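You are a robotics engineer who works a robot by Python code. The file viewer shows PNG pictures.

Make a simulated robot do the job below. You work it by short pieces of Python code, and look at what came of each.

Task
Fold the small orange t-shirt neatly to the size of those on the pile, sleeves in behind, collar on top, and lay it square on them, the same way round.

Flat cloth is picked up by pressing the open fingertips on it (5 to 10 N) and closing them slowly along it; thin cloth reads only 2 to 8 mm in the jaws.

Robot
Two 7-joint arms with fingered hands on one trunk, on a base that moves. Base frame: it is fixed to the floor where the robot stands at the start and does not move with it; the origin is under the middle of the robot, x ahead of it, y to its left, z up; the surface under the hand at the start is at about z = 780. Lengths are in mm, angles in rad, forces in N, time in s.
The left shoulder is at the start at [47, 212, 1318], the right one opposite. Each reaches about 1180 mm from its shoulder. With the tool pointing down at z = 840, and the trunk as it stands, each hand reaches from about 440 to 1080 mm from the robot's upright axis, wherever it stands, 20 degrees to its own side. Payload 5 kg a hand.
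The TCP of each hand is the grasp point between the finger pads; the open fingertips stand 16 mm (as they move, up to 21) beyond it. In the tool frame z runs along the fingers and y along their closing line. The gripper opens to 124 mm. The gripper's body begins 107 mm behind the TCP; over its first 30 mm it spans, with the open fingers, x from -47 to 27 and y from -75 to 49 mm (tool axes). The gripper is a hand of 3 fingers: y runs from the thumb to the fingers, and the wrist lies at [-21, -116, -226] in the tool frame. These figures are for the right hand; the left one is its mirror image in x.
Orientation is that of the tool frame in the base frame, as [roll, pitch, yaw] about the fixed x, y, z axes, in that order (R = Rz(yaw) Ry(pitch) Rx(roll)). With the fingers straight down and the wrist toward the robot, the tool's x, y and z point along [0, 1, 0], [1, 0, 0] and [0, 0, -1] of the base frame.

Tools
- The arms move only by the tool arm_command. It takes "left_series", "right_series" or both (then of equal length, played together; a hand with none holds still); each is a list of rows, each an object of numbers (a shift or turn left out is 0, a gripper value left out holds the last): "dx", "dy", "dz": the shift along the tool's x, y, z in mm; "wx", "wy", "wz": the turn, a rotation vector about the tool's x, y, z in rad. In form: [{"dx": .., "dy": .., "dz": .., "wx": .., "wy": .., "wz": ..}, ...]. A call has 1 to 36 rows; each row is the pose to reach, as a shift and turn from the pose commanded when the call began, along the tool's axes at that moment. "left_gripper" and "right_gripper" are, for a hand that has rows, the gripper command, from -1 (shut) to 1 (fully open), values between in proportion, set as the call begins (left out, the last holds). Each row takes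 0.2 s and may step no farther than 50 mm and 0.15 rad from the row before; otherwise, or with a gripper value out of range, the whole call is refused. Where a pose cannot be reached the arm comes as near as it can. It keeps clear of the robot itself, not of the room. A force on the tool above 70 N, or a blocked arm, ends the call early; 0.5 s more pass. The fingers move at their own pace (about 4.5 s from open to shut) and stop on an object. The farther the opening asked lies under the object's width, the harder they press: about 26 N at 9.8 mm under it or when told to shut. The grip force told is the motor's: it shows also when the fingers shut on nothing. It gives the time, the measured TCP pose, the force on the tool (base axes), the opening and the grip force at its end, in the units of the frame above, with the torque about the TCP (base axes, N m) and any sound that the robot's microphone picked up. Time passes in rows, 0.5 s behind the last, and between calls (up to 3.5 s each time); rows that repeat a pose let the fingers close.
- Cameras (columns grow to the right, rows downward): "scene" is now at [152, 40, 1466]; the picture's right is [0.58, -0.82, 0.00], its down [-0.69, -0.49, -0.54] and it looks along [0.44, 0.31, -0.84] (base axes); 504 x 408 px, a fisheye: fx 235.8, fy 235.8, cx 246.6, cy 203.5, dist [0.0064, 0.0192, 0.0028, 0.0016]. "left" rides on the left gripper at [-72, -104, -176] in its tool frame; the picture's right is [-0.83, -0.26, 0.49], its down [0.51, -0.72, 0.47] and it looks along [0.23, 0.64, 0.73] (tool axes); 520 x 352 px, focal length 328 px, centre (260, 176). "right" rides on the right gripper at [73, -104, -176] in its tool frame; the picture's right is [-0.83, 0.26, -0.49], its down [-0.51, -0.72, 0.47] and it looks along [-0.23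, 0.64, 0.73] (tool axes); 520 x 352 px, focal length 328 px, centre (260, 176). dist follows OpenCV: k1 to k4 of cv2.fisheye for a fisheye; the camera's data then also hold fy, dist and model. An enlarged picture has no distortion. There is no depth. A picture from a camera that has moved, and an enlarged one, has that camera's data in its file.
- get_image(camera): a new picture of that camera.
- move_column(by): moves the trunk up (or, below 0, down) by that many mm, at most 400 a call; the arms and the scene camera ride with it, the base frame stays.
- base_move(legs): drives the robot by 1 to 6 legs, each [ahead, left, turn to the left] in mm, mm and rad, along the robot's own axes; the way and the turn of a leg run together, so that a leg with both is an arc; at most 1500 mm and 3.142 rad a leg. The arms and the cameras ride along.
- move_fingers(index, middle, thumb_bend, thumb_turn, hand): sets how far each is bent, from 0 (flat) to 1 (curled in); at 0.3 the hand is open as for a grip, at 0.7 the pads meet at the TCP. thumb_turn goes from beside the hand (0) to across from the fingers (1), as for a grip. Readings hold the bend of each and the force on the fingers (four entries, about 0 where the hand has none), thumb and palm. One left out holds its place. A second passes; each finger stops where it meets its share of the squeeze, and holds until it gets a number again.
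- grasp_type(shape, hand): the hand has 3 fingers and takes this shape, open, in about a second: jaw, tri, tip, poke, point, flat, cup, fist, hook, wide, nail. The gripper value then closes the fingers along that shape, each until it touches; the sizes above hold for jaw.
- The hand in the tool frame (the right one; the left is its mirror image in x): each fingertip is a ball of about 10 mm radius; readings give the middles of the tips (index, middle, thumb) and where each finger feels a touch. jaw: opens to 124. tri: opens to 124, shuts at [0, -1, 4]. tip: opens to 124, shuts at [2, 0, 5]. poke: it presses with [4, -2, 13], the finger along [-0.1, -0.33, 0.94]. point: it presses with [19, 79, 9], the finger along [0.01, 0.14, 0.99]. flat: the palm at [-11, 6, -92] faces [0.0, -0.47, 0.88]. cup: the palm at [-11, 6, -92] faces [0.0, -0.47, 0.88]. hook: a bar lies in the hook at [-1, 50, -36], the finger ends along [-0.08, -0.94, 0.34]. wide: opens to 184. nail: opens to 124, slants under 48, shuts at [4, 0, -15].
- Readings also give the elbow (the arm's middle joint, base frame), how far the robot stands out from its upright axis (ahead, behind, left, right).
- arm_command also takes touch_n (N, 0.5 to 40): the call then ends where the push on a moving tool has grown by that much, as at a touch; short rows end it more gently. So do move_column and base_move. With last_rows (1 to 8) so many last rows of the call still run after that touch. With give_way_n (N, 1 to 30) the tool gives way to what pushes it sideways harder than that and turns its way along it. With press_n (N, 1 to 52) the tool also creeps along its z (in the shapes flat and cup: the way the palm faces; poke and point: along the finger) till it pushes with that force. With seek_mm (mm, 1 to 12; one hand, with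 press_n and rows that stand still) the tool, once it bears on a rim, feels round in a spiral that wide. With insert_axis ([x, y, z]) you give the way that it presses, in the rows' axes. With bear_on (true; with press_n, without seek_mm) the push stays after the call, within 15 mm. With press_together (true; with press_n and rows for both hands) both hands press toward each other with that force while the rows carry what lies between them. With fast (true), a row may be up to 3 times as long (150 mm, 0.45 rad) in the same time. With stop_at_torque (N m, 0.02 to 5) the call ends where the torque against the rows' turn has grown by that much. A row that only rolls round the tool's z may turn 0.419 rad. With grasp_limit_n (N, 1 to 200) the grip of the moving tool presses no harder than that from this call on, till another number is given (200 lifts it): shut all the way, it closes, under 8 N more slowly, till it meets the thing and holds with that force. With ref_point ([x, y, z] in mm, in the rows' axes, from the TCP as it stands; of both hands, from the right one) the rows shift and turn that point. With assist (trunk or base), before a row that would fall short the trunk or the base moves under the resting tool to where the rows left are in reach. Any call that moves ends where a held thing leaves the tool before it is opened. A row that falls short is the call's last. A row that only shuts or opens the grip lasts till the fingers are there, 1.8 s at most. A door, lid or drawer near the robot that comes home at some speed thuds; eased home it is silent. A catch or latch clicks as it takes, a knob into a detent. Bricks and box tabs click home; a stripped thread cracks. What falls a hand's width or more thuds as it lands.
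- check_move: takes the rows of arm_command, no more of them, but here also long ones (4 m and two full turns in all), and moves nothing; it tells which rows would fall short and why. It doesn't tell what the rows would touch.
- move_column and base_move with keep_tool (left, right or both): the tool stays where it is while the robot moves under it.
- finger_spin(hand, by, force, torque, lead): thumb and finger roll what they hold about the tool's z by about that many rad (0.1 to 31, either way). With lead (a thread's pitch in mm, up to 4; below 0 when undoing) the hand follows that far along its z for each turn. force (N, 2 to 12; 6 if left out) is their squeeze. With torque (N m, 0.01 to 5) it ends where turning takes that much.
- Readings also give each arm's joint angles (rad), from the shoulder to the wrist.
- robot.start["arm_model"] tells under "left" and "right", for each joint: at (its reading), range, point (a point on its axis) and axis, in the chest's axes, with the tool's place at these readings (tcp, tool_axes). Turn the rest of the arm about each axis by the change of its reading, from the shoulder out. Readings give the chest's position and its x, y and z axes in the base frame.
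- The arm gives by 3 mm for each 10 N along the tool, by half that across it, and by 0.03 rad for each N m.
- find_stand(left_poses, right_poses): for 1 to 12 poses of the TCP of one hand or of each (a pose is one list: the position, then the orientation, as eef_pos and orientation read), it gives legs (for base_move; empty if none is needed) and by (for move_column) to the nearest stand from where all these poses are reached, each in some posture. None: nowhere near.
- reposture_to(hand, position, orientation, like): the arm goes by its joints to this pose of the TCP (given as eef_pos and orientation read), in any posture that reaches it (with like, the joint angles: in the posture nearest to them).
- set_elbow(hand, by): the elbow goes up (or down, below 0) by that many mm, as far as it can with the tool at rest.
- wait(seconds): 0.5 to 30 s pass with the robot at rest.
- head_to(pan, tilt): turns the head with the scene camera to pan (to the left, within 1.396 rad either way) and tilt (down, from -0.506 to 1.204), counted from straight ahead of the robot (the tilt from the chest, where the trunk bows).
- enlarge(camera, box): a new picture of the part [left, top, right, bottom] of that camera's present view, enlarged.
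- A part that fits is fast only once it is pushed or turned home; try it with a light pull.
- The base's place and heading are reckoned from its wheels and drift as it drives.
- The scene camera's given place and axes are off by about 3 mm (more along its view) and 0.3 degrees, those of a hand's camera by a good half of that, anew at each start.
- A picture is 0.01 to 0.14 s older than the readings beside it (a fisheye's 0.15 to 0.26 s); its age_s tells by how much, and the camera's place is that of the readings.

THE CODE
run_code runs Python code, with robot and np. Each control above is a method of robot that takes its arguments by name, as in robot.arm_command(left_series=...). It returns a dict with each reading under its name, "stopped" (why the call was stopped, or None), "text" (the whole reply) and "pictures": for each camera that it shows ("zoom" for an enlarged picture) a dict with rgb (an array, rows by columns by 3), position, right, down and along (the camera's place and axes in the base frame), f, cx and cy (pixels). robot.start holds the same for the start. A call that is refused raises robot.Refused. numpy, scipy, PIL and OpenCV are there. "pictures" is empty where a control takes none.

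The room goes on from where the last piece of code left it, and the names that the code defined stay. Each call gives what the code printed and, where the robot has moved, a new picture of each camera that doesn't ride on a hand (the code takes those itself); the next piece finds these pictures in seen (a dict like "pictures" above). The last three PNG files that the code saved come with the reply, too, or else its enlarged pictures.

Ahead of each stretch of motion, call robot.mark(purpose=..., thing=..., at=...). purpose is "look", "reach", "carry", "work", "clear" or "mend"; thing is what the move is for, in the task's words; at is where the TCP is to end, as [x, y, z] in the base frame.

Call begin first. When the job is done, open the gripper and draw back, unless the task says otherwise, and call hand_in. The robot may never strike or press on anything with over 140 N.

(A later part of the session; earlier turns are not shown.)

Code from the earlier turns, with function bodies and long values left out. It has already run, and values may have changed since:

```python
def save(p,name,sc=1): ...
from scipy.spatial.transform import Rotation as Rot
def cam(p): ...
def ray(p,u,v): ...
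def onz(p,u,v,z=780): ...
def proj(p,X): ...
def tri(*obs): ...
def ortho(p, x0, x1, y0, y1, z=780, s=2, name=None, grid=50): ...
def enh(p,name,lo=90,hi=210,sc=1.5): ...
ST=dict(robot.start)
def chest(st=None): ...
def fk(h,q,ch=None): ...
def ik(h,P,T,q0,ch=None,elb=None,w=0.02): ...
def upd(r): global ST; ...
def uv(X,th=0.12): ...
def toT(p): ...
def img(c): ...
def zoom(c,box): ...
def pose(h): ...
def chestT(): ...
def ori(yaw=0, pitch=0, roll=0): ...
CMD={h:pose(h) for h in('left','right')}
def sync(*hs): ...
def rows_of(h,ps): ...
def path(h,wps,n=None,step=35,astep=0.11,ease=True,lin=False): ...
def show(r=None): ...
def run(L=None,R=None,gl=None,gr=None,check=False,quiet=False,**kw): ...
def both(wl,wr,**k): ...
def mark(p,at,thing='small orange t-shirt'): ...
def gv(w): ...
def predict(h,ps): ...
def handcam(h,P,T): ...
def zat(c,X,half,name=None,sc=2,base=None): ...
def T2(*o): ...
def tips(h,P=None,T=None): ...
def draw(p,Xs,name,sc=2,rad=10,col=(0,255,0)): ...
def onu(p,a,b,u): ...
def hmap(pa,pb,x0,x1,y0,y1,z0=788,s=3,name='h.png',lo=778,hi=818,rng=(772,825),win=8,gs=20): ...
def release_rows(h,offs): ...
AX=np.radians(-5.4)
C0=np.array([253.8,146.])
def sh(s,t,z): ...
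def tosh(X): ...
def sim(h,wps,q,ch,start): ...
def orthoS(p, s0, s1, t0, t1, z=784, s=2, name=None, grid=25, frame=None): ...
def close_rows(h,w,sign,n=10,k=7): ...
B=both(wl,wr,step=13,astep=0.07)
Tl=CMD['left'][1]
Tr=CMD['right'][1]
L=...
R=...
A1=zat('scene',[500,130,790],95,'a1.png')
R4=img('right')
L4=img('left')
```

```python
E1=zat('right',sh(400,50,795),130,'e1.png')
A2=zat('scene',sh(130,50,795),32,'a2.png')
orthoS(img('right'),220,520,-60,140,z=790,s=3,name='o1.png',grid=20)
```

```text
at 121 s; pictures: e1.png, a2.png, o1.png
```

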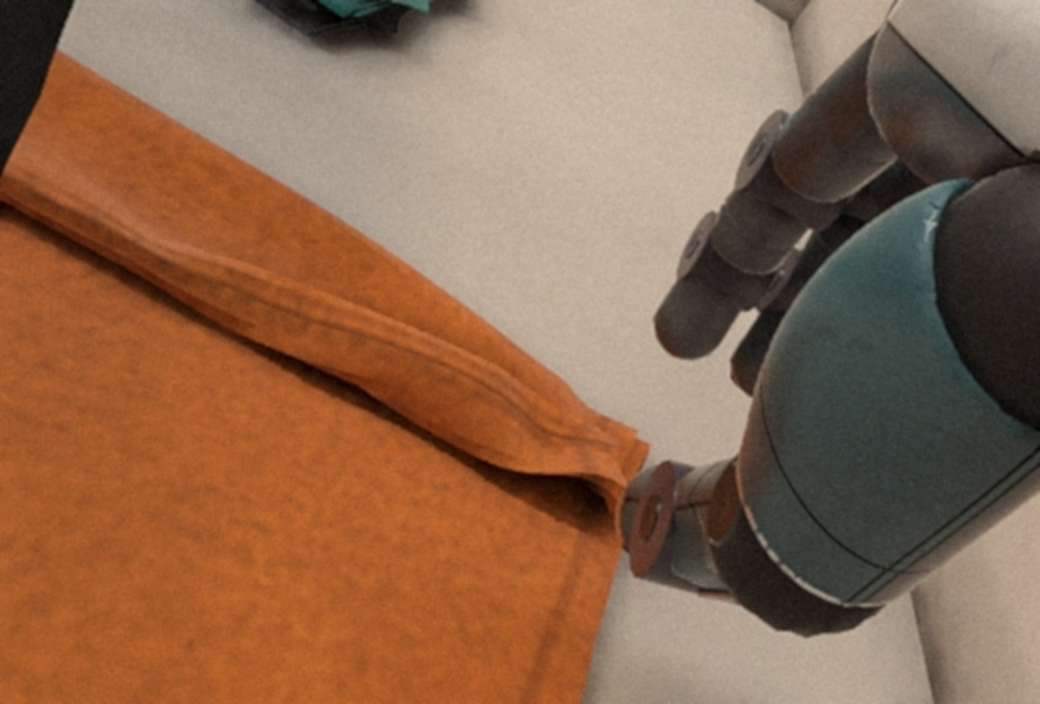

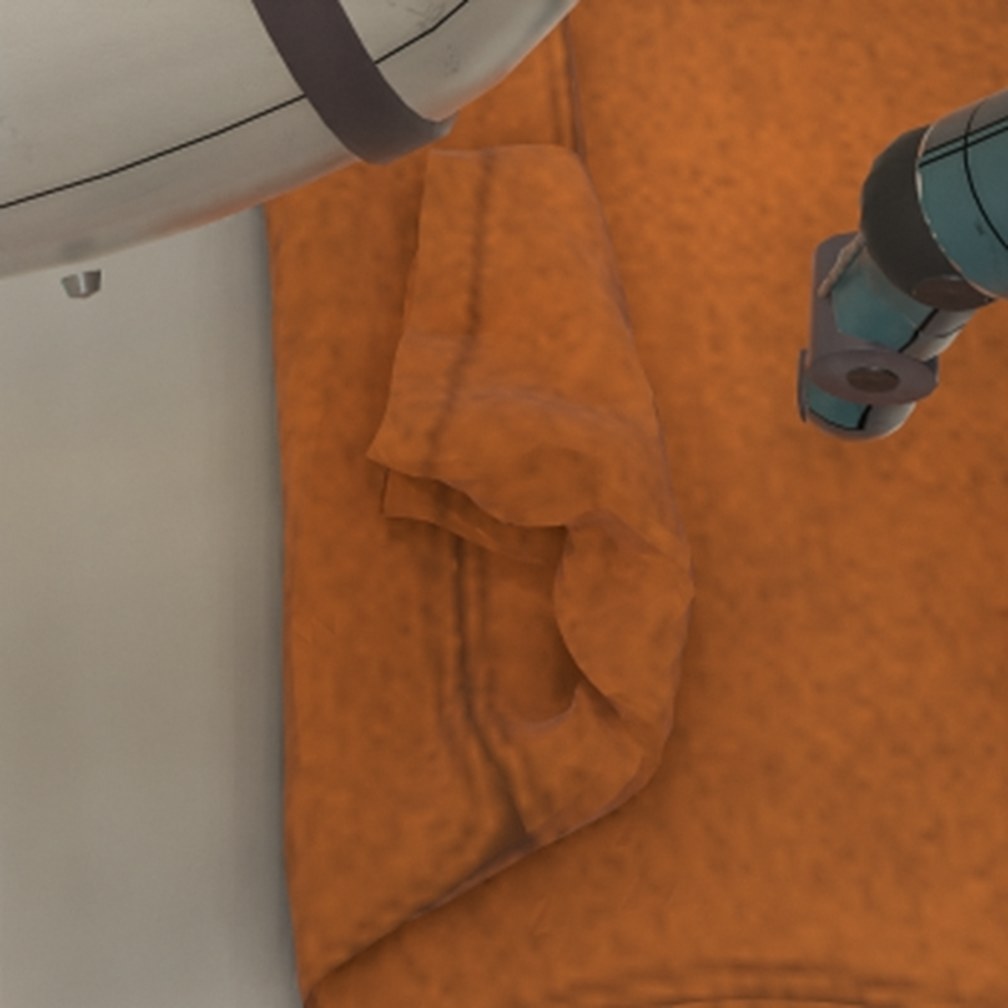

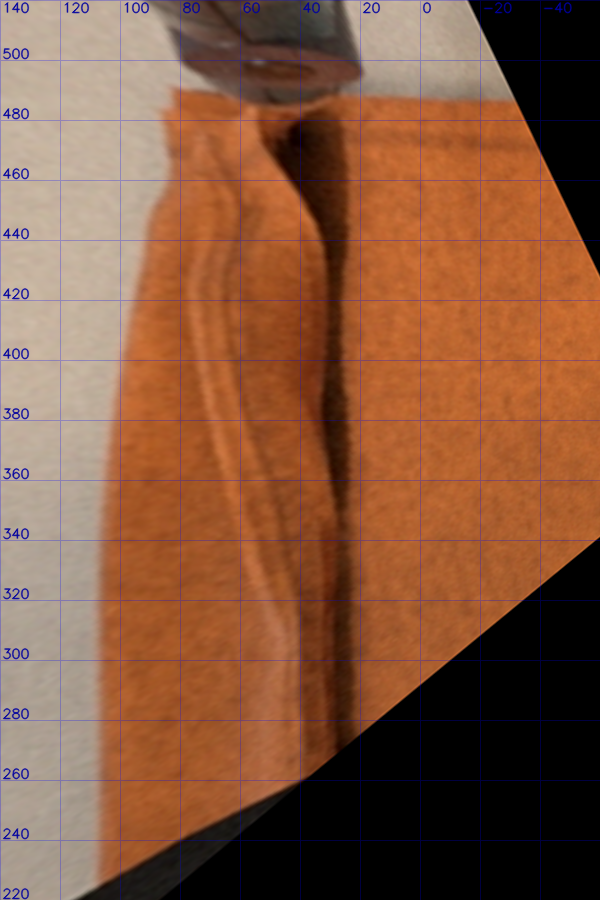

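```python
def toS(p):
    Rz=Rot.from_euler('z',-AX).as_matrix(); q=dict(p)
    q['position']=Rz@(p['position']-np.r_[C0,0])
    for k in('right','down','along'): q[k]=Rz@p[k]
    return q
E2=zat('left',sh(120,40,795),110,'e2.png')
H=hmap(toS(E2),toS(A2),20,220,-40,120,z0=792,s=4,name='h1.png',gs=20,lo=778,hi=825,rng=(770,830),win=7)
print(toS(E2)['position'],toS(A2)['position'])
```

```text
(np.float32(0.37405595), np.float64(6.0)) disp/mm 0.29
[  27.7  -10.3 1090.2] [-164.2  106.2 1476.1]
at 121 s; pictures: e2.png, h1.png
```

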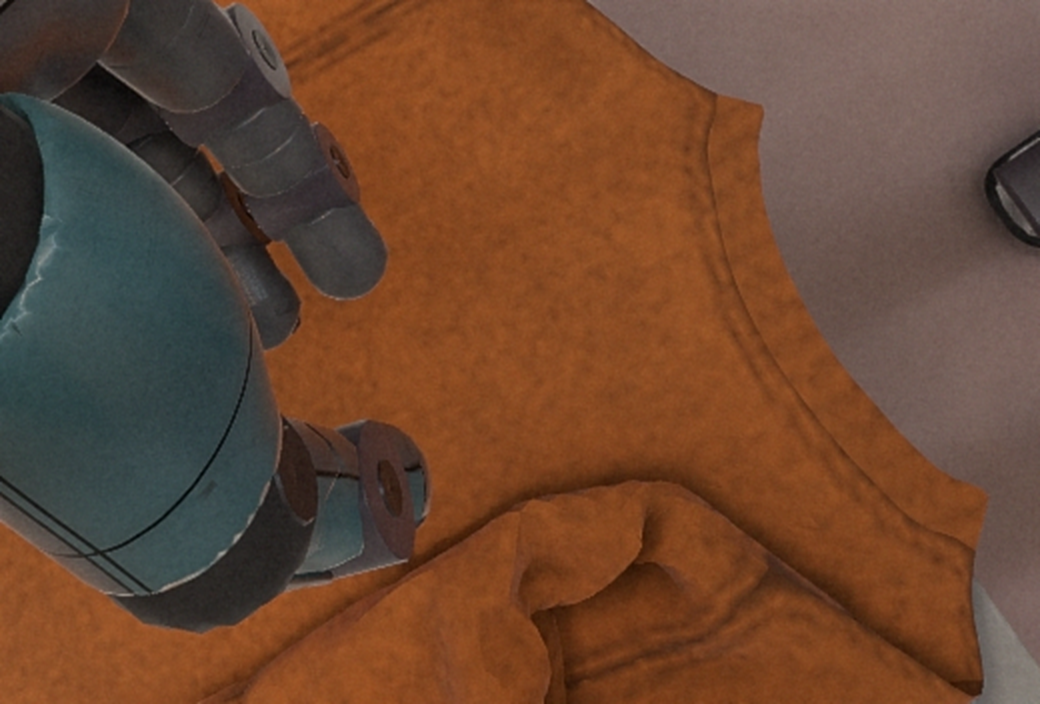

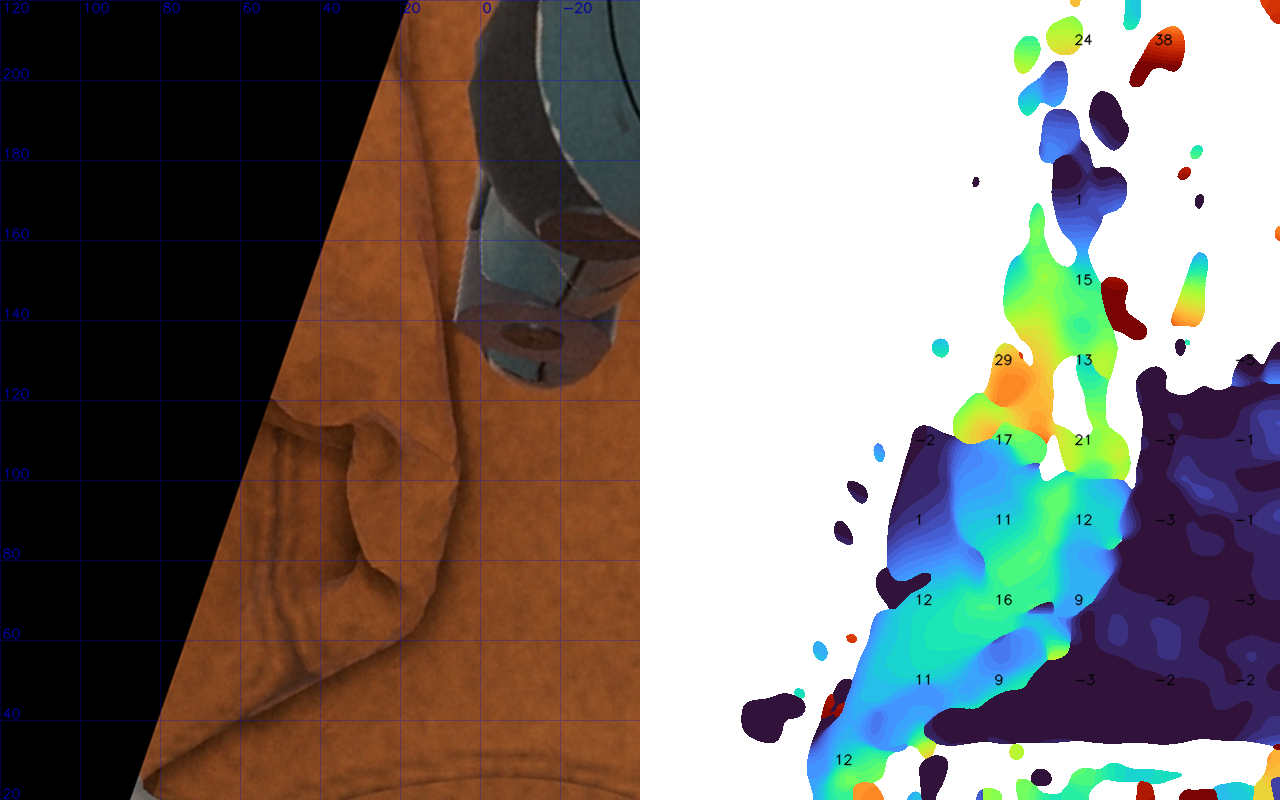

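```python
OL=ori(-18)
L=path('left',[(sh(120,20,880),ori(-58,-8)),(sh(130,60,850),OL)],step=25,astep=0.12)
run(L=L,check=True); predict('left',L)
mark('reach',sh(130,60,800))
r=run(L=L,gl=gv(46))
A1=zat('scene',sh(250,0,790),80,'a1.png')
E2=zat('left',sh(140,50,795),90); draw(E2,tips('left',sh(130,60,800.5),OL),'e2.png')
A3=zat('scene',sh(430,50,795),24,'a3.png')
```

```text
every row is in reach
left fingertips at the last pose, as now bent (base frame): [[386.0, 225.0, 846.0], [390.0, 248.0, 846.0], [339.0, 242.0, 847.0]]
left 0 [353.5 106.5 887.8] [1.17, 0.23, -1.27, 2.0, 0.93, -1.63, -0.01] 0.0 elb [ 338.2  558.3 1009.4]
left 4 [370.4 143.1 882.9] [1.05, 0.37, -1.17, 2.14, 0.73, -1.54, 0.27] 0.0 elb [289.1 625.5 979.9]
left 8 [382.7 174.4 870. ] [0.89, 0.43, -1.11, 2.24, 0.4, -1.55, 0.63] 0.0 elb [229.5 655.4 945.4]
left 12 [388.9 193.5 850. ] [0.77, 0.42, -1.1, 2.26, 0.09, -1.64, 0.91] 0.0 elb [182.9 649.8 915.3]
t 124.1 stopped None | ["left joints allow a turn about the tool's z of: [4.538, -1.396]"]
left P [389.  193.  849.3] cmd [388.9 193.5 850. ] aerr 0.003 w 47.1 gf 0.1 F [0.1 0.2 0.1] elb [185.9 650.8 918.1] q [0.773, 0.422, -1.107, 2.258, 0.094, -1.637, 0.925]
right P [711.2  79.1 890.3] cmd [711.5  78.6 890. ] aerr 0.001 w 29.6 gf 0.0 F [ 0.1  0.1 -0.3] elb [ 285.  -118.6 1003.9] q [1.045, 0.401, -0.279, 1.1, 1.553, -1.593, -1.382]
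at 124 s; pictures: scene, a1.png, e2.png, a3.png
```

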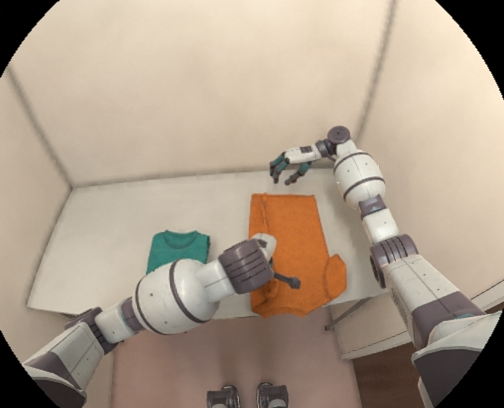

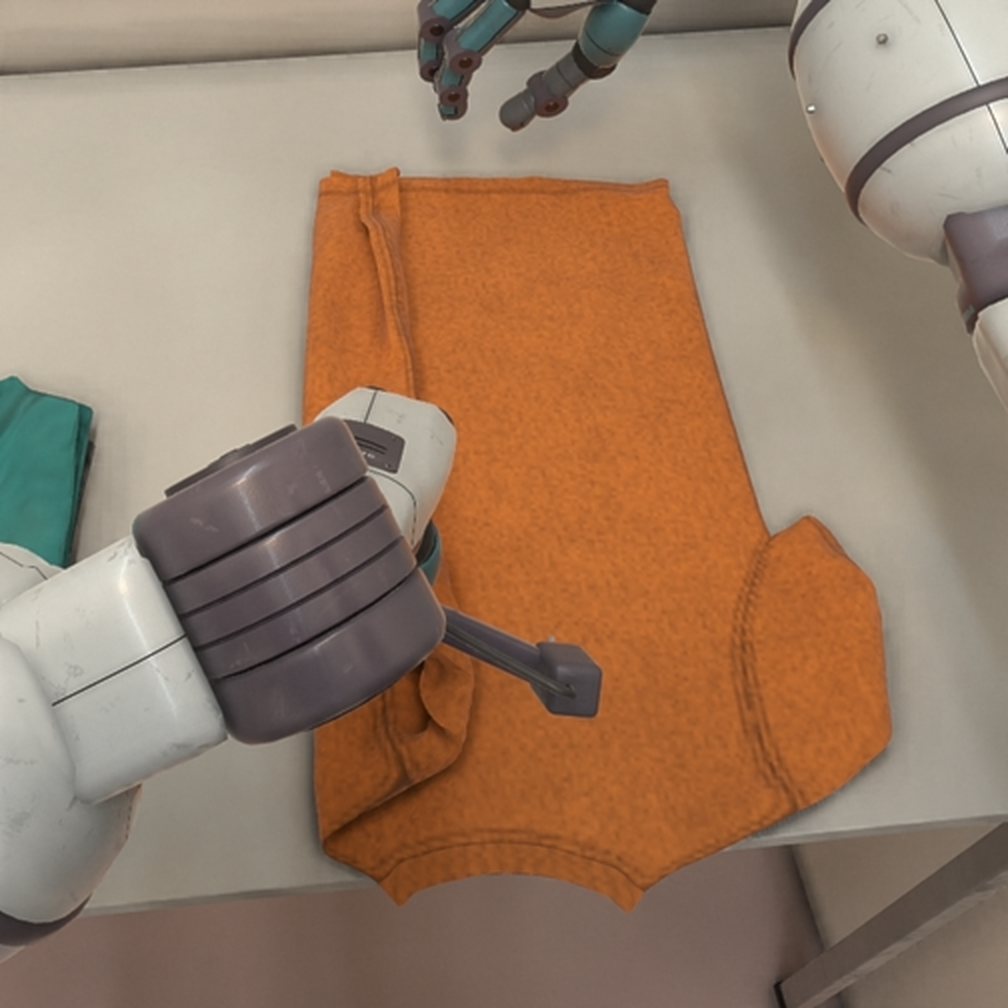

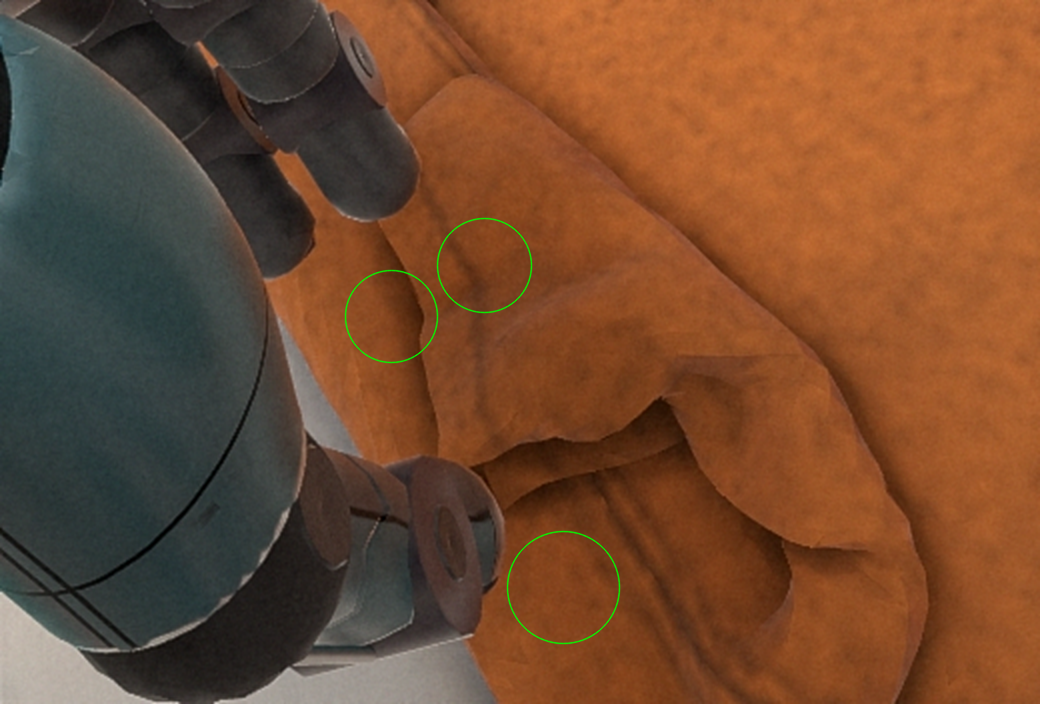

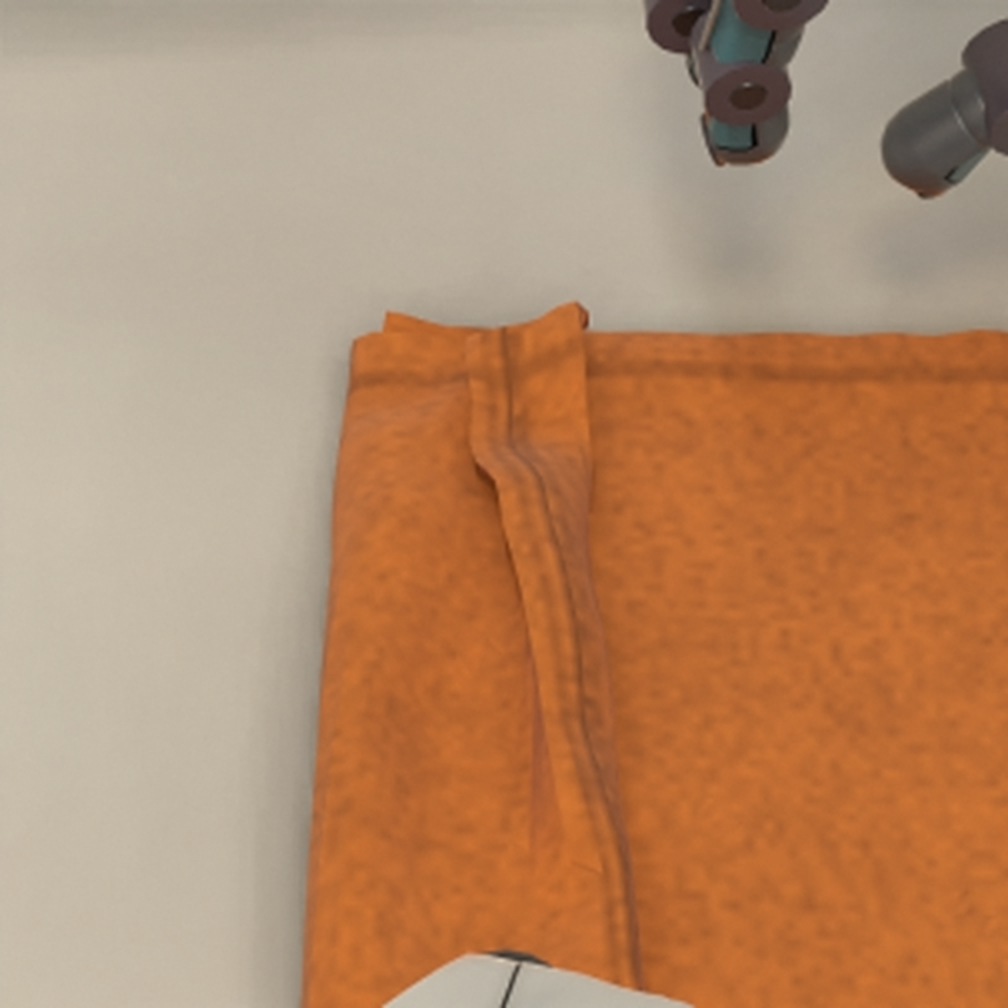

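```python
H=hmap(toS(E2),toS(A2),60,220,-20,110,z0=795,s=4,name='h1.png',gs=15,lo=778,hi=825,rng=(768,830),win=6)
E1=zat('right',sh(430,50,795),100,'e1.png')
H=hmap(toS(E1),toS(A3),350,510,-20,120,z0=795,s=4,name='h2.png',gs=15,lo=778,hi=825,rng=(768,830),win=6)
```

```text
(np.float32(0.5201274), np.float64(5.0)) disp/mm 0.26
(np.float32(0.6466609), np.float64(2.0)) disp/mm 1.43
at 124 s; pictures: h1.png, e1.png, h2.png
```

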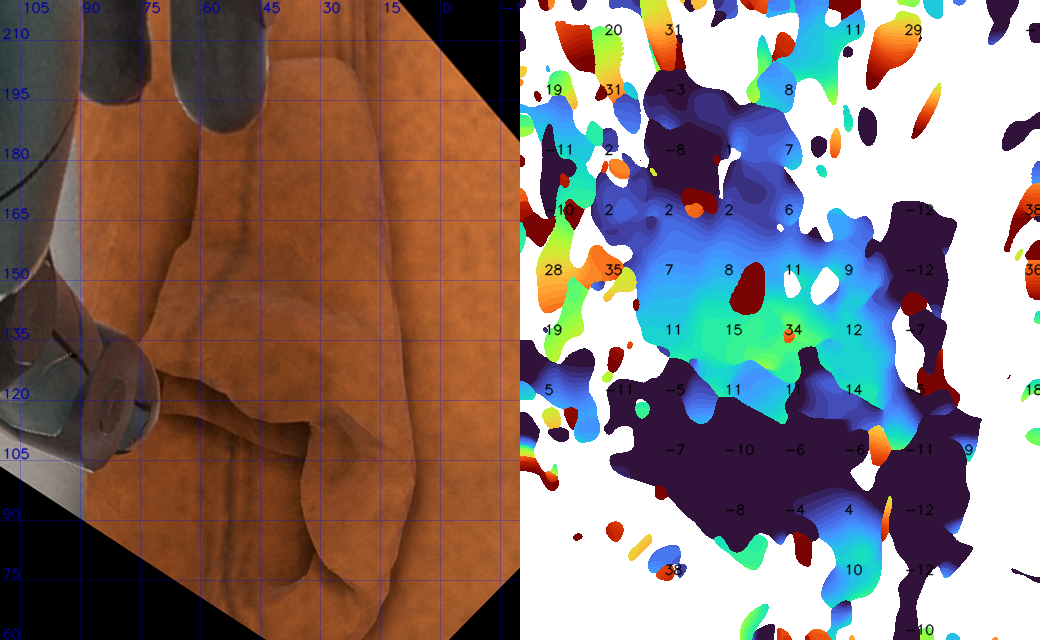

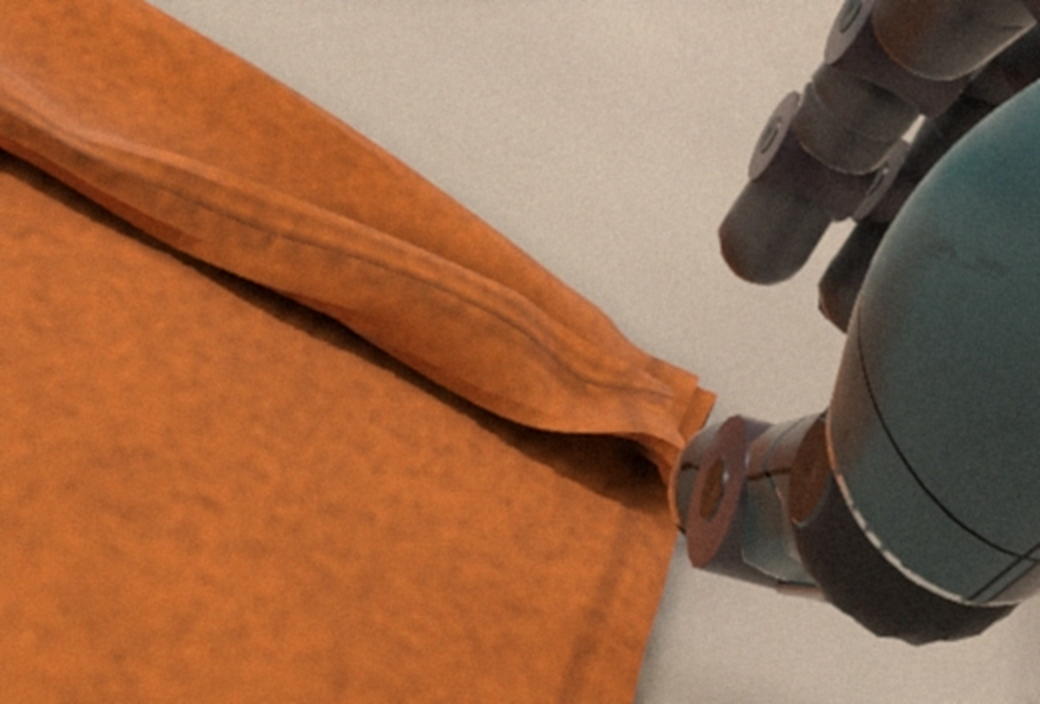

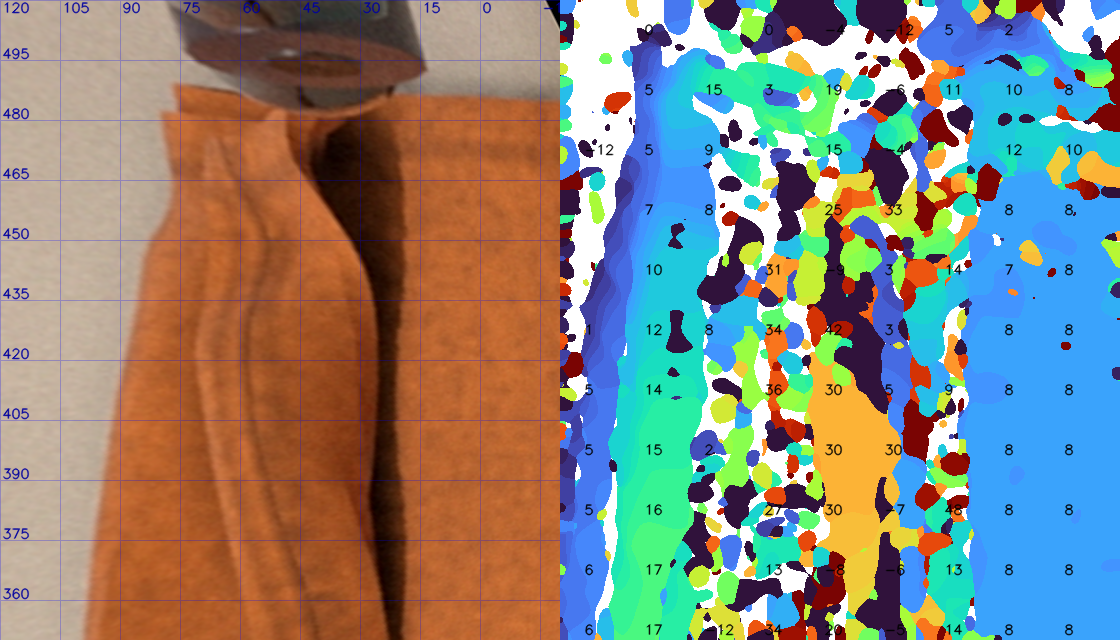

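```python
OR=ori(85,-12)
mark('work',sh(130,50,802))
B=both([(sh(130,52,826),OL),(sh(131,50,802),OL)],[(sh(436,16,862),ori(86,0)),(sh(430,29,836),OR),(sh(430,29,820),OR)],step=16,astep=0.09)
run(**B,check=True)
r=run(**B,gr=gv(70))
print([tosh(x) for x in tips('right')],[tosh(x) for x in tips('left')])
R=path('right',[sh(431,5,818),sh(432,-45,816),sh(432,-56,826)],n=11)
r=run(L=[CMD['left']]*11,R=R,gl=-1)
B=both([sh(131,48,825),sh(130,36,845)],[sh(432,-60,850),sh(430,-60,880)],step=14)
r=run(**B)
print(ST['left_fingertips'])
E2=zat('left',sh(140,40,805),110,'e2.png'); A3=zat('scene',sh(400,30,795),34,'a3.png')
```

```text
every row is in reach
left fingertips at the last pose, as now bent (base frame): [[395.0, 213.0, 798.0], [400.0, 237.0, 797.0], [331.0, 234.0, 799.0]]
right fingertips at the last pose, as now bent (base frame): [[654.0, 236.0, 810.0], [678.0, 238.0, 811.0], [665.0, 189.0, 822.0]]
t 126.5 stopped None | ["left joints allow a turn about the tool's z of: [4.538, -1.571]", "right joints allow a turn about the tool's z of: [1.745, -2.269]"]
left P [389.7 182.9 801.5] cmd [389.7 182.9 801.5] aerr 0.0 w 47.1 gf 0.1 F [ 0.5 -0.2  0.5] elb [170.8 650.4 909.9] q [0.738, 0.422, -1.147, 2.176, 0.04, -1.541, 0.939]
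right P [684.7 134.9 820.6] cmd [684.6 134.4 820. ] aerr 0.004 w 68.2 gf 0.0 F [-0.4  0.1  0.5] elb [ 294.3  -99.4 1003.1] q [1.068, 0.382, -0.621, 1.321, 1.049, -1.546, -1.005]
[array([420.3,  72.6, 806.4]), array([446.2,  72.7, 806. ]), array([430.6, -16.7, 826.5])] [array([161.8,  35. , 797.1]), array([167.9,  58. , 797.8]), array([ 98.9,  56.6, 798.8])]
t 129.2 stopped None | ["left joints allow a turn about the tool's z of: [4.538, -1.571]", "right joints allow a turn about the tool's z of: [2.269, -2.094]"]
left P [389.3 182.7 801.6] cmd [389.7 182.9 801.5] aerr 0.0 w 0.0 gf 0.1 F [ 0.8 -0.2  1.4] elb [170.8 650.4 909.9] q [0.738, 0.422, -1.145, 2.176, 0.04, -1.541, 0.939]
right P [678.1  50.3 826.2] cmd [678.6  49.6 826. ] aerr 0.004 w 68.2 gf 0.0 F [-0.2  0.2  0.1] elb [ 273.7 -147.3 1010. ] q [1.045, 0.485, -0.567, 1.335, 1.112, -1.569, -1.089]
t 130.7 stopped None | ["left joints allow a turn about the tool's z of: [4.538, -1.396]", "right joints allow a turn about the tool's z of: [2.269, -2.269]"]
left P [386.3 169.9 845.2] cmd [386.6 169.6 845. ] aerr 0.001 w 0.0 gf 25.9 F [0.6 0.2 0. ] elb [188.2 627.1 908.9] q [0.773, 0.37, -1.126, 2.229, 0.063, -1.653, 0.923]
right P [676.   46.3 879.9] cmd [676.2  45.8 880. ] aerr 0.004 w 68.2 gf 0.0 F [-0.1  0.3 -0.2] elb [ 282.  -160.1 1028.1] q [1.087, 0.517, -0.564, 1.403, 1.154, -1.634, -1.028]
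[[-5.2, 7.0, 5.9], [16.2, 2.7, 5.7], [1.5, -11.9, 5.0]]
at 131 s; pictures: scene, e2.png, a3.png
```

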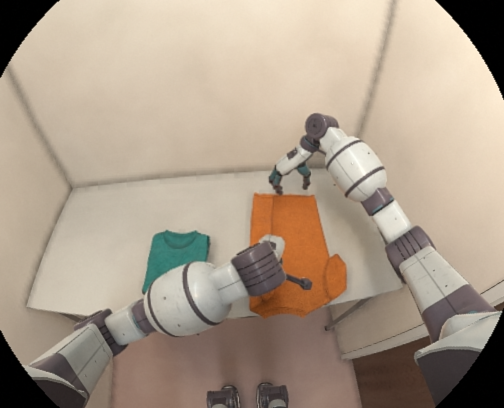

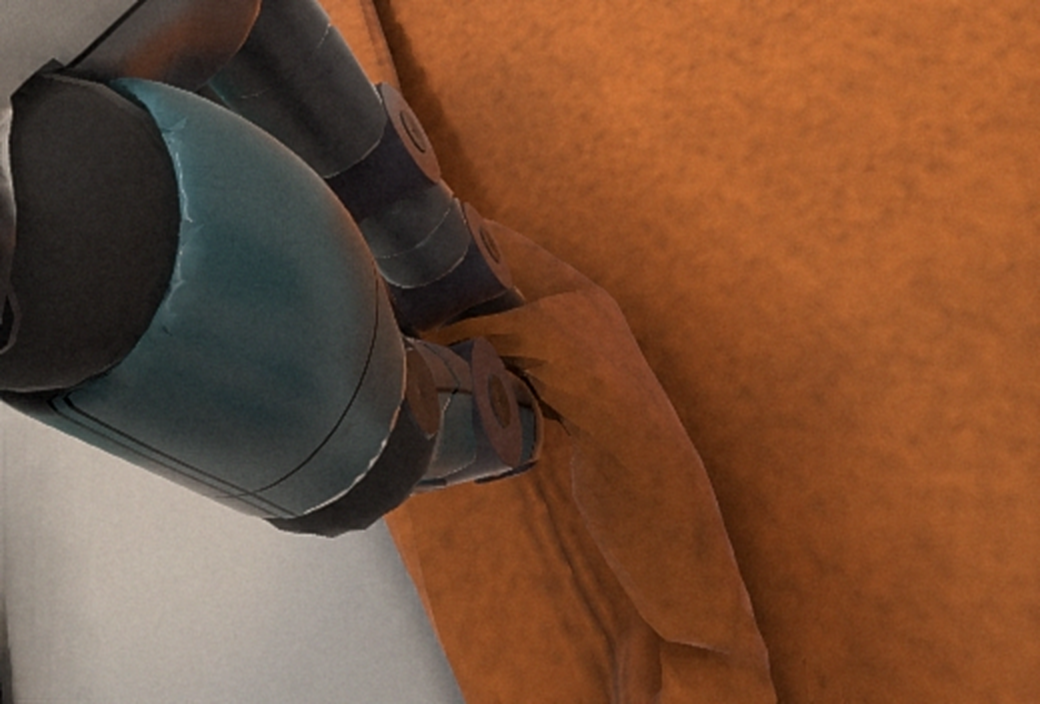

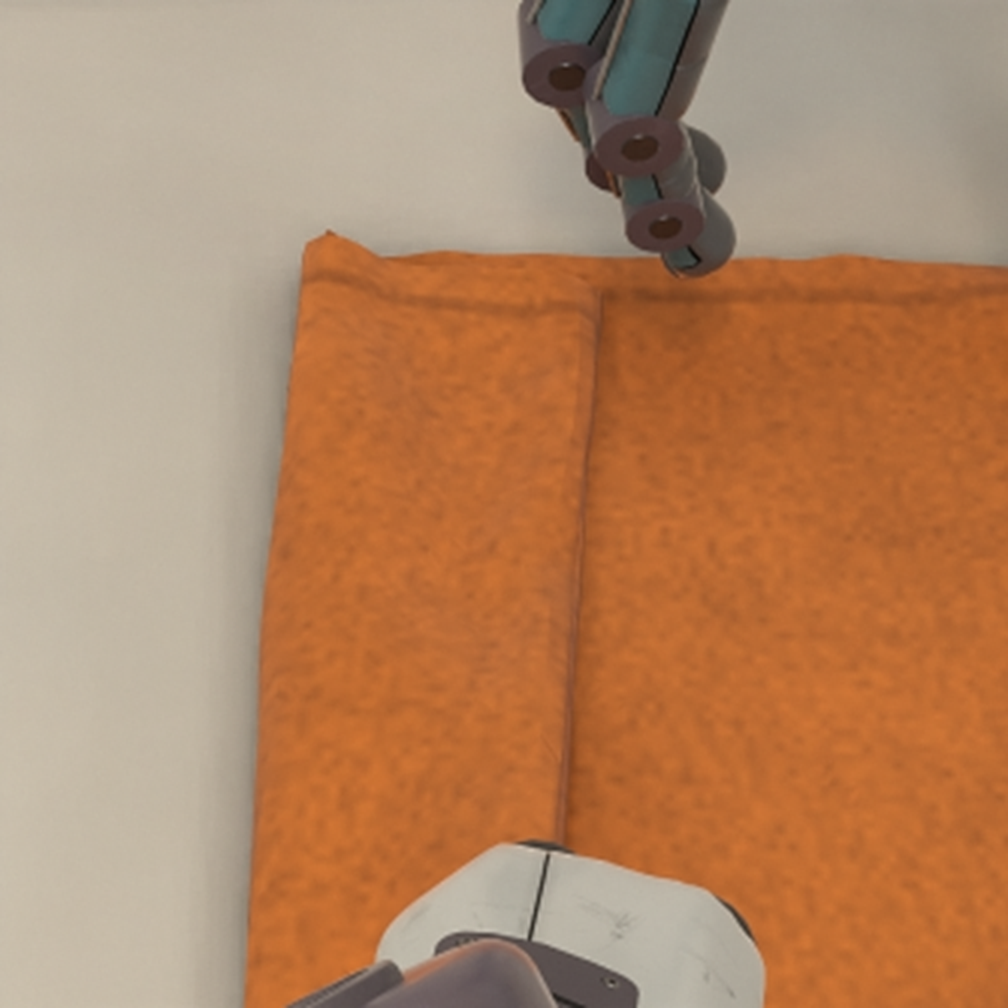

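```python
OL2=ori(-30,0,14)
L=path('left',[(sh(128,8,846),ori(-22,0,5)),(sh(124,-20,832),ori(-27,0,10)),(sh(120,-38,814),OL2)],step=13)
run(L=L,check=True)
mark('work',sh(120,-38,814))
r=run(L=L)
E2=zat('left',sh(140,0,800),130,'e2.png'); A2=zat('scene',sh(130,20,795),45,'a2.png')
```

```text
every row is in reach
left fingertips at the last pose, as now bent (base frame): [[360.0, 133.0, 807.0], [364.0, 154.0, 813.0], [345.0, 146.0, 810.0]]
t 132.9 stopped None | ["left joints allow a turn about the tool's z of: [2.793, -1.571]"]
left P [368.8  96.6 814.3] cmd [369.7  96.9 814. ] aerr 0.006 w 0.0 gf 26.2 F [0.4 0.1 0. ] elb [229.  548.9 914. ] q [0.873, 0.211, -1.351, 2.066, -0.058, -1.714, 0.792]
right P [676.2  46.  879.6] cmd [676.2  45.8 880. ] aerr 0.004 w 68.2 gf 0.1 F [-0.2  0.3  0. ] elb [ 281.  -160.2 1029. ] q [1.086, 0.517, -0.564, 1.4, 1.154, -1.632, -1.031]
at 133 s; pictures: scene, e2.png, a2.png
```

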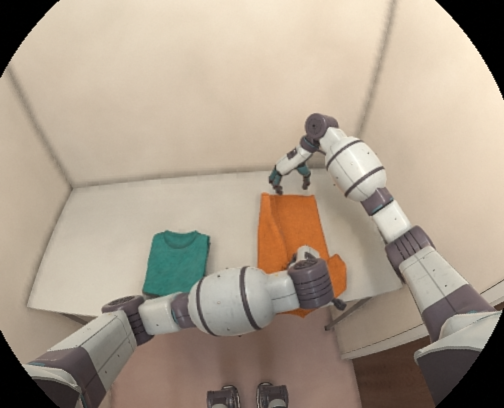

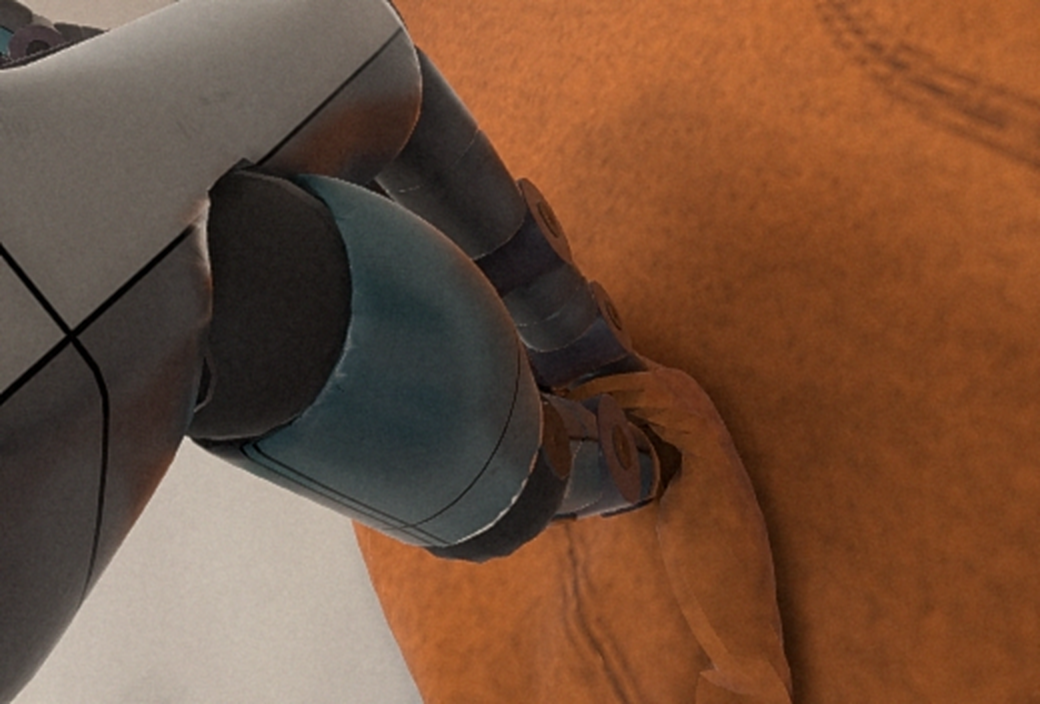

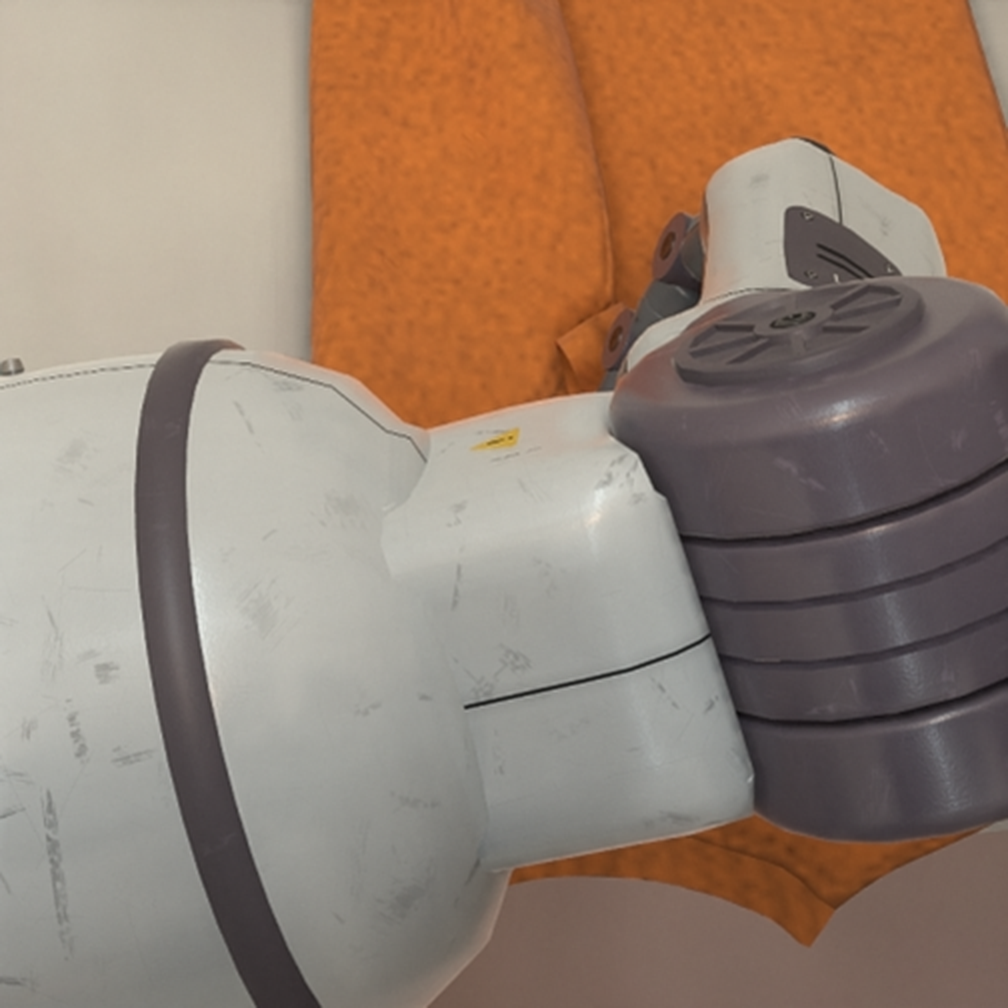

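```python
A1=zat('scene',sh(250,0,790),80,'a1.png')
orthoS(A1,-20,540,-270,290,z=786,name='o1.png',s=2,grid=50)
L4=img('left'); R4=img('right')
save({'rgb':np.concatenate([L4['rgb'],R4['rgb']],1)},'hands.png',1.6)
```

```text
at 133 s; pictures: a1.png, o1.png, hands.png
```

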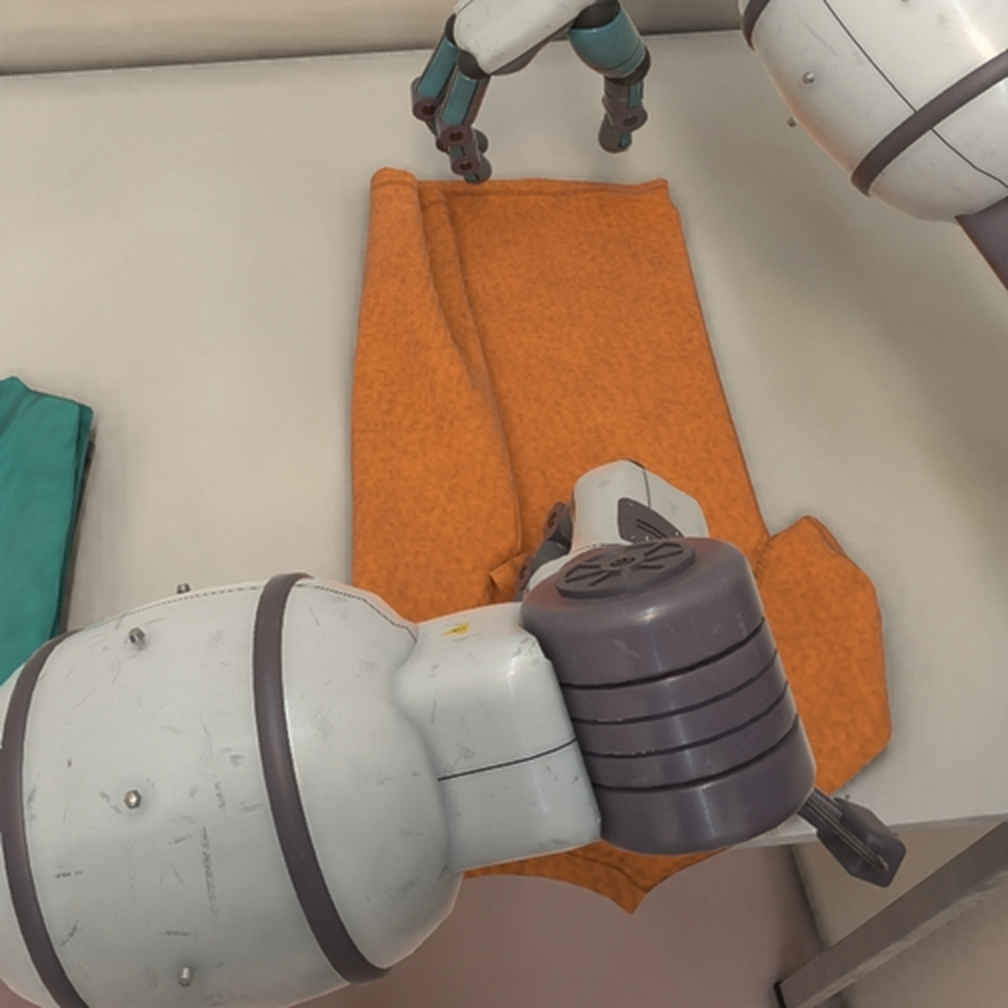

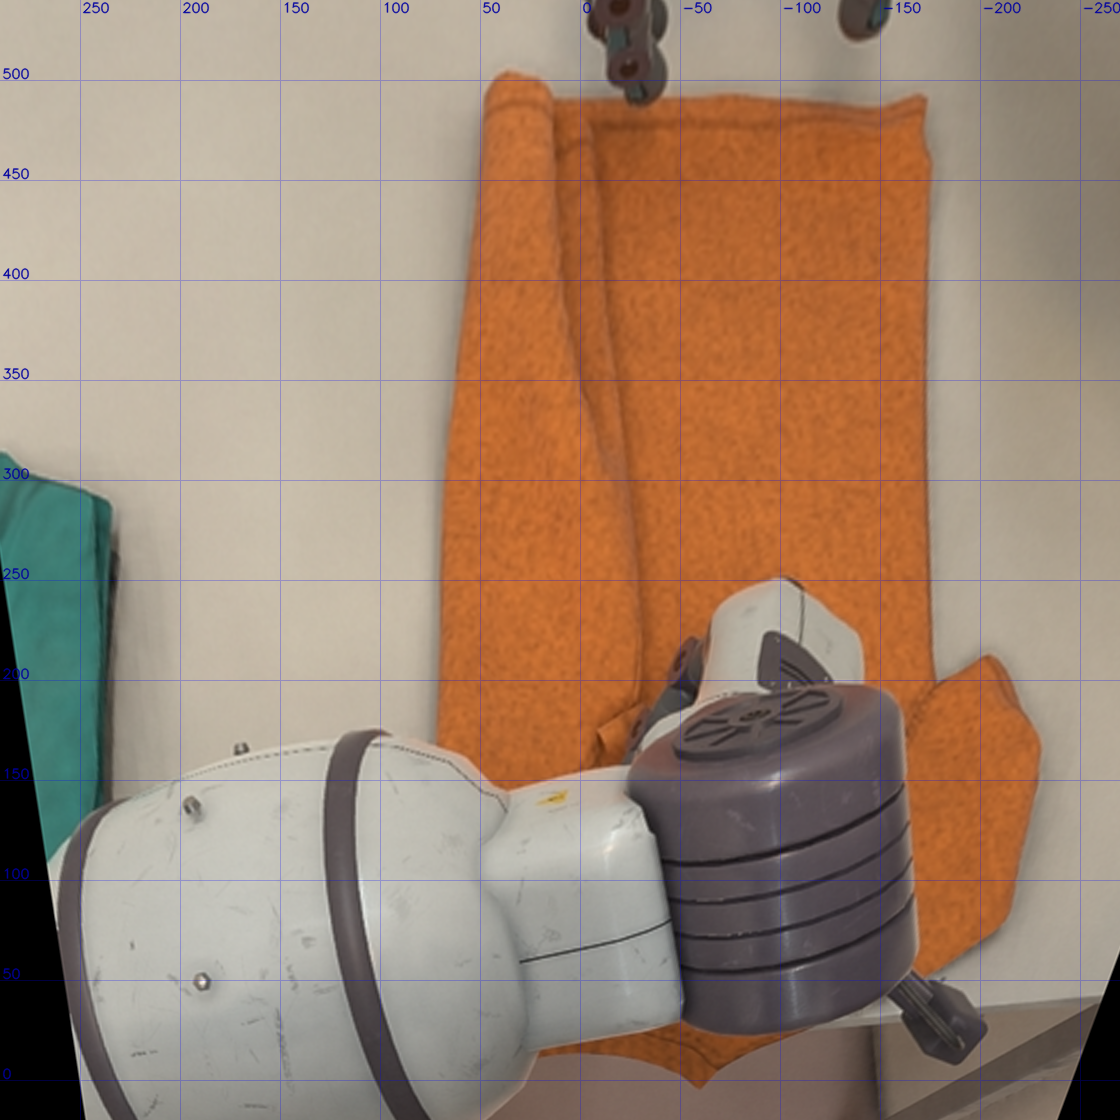

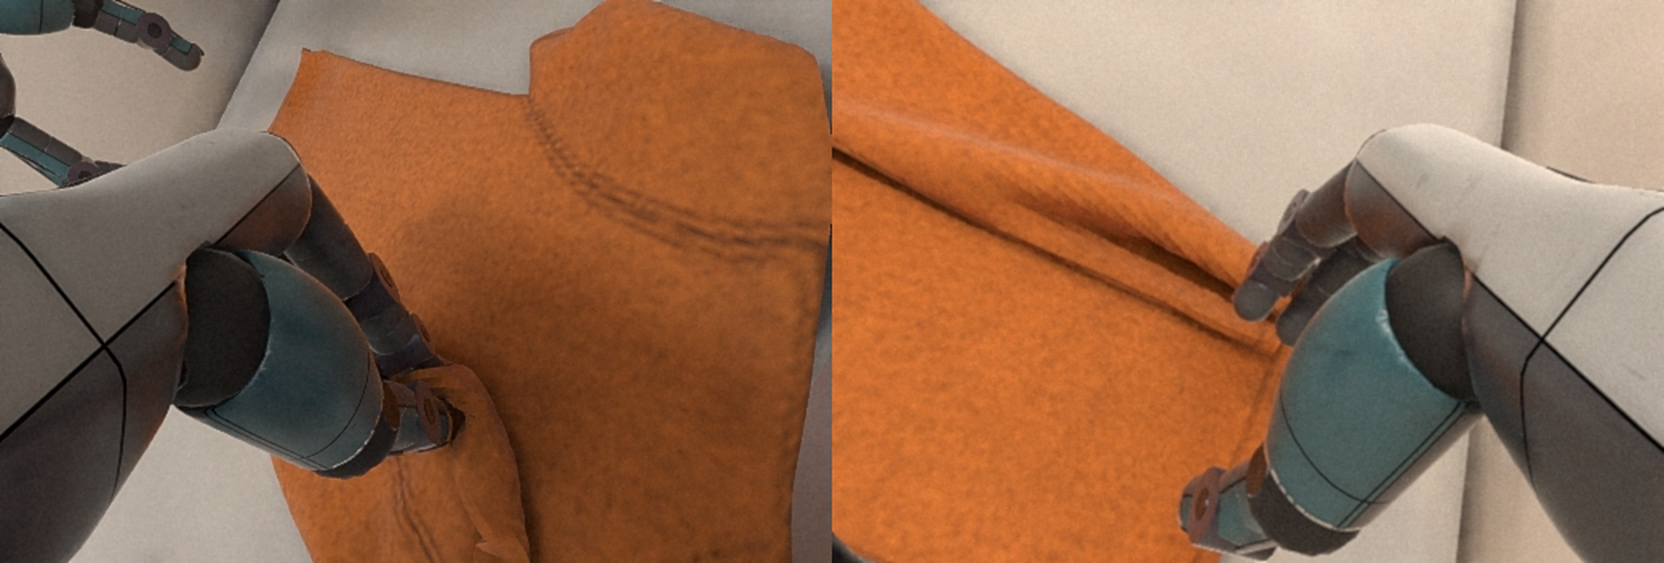

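```python
L=path('left',[(sh(123,-12,842),ori(-26,0,9)),(sh(127,35,860),ori(-20,0,3)),(sh(127,62,852),ori(-18)),(sh(125,52,832),ori(-18))],step=13)
mark('mend',sh(125,52,832))
r=run(L=L)
A1=zat('scene',sh(250,0,790),80,'a1.png')
orthoS(A1,-20,540,-270,290,z=786,name='o1.png',s=2,grid=50)
L4=img('left'); R4=img('right')
save({'rgb':np.concatenate([L4['rgb'],R4['rgb']],1)},'hands.png',1.6)
```

```text
t 135.9 stopped None | ["left joints allow a turn about the tool's z of: [4.538, -1.396]"]
left P [382.3 185.6 831.6] cmd [382.3 185.6 831.6] aerr 0.0 w 0.0 gf 26.3 F [ 0.2  0.4 -0.4] elb [175.4 646.9 910.9] q [0.745, 0.414, -1.126, 2.236, 0.052, -1.611, 0.929]
right P [676.1  46.2 880. ] cmd [676.2  45.8 880. ] aerr 0.004 w 68.2 gf 0.1 F [-0.3  0.2  0. ] elb [ 282.2 -160.2 1027.9] q [1.087, 0.517, -0.564, 1.4, 1.154, -1.632, -1.03]
at 136 s; pictures: scene, a1.png, o1.png, hands.png
```

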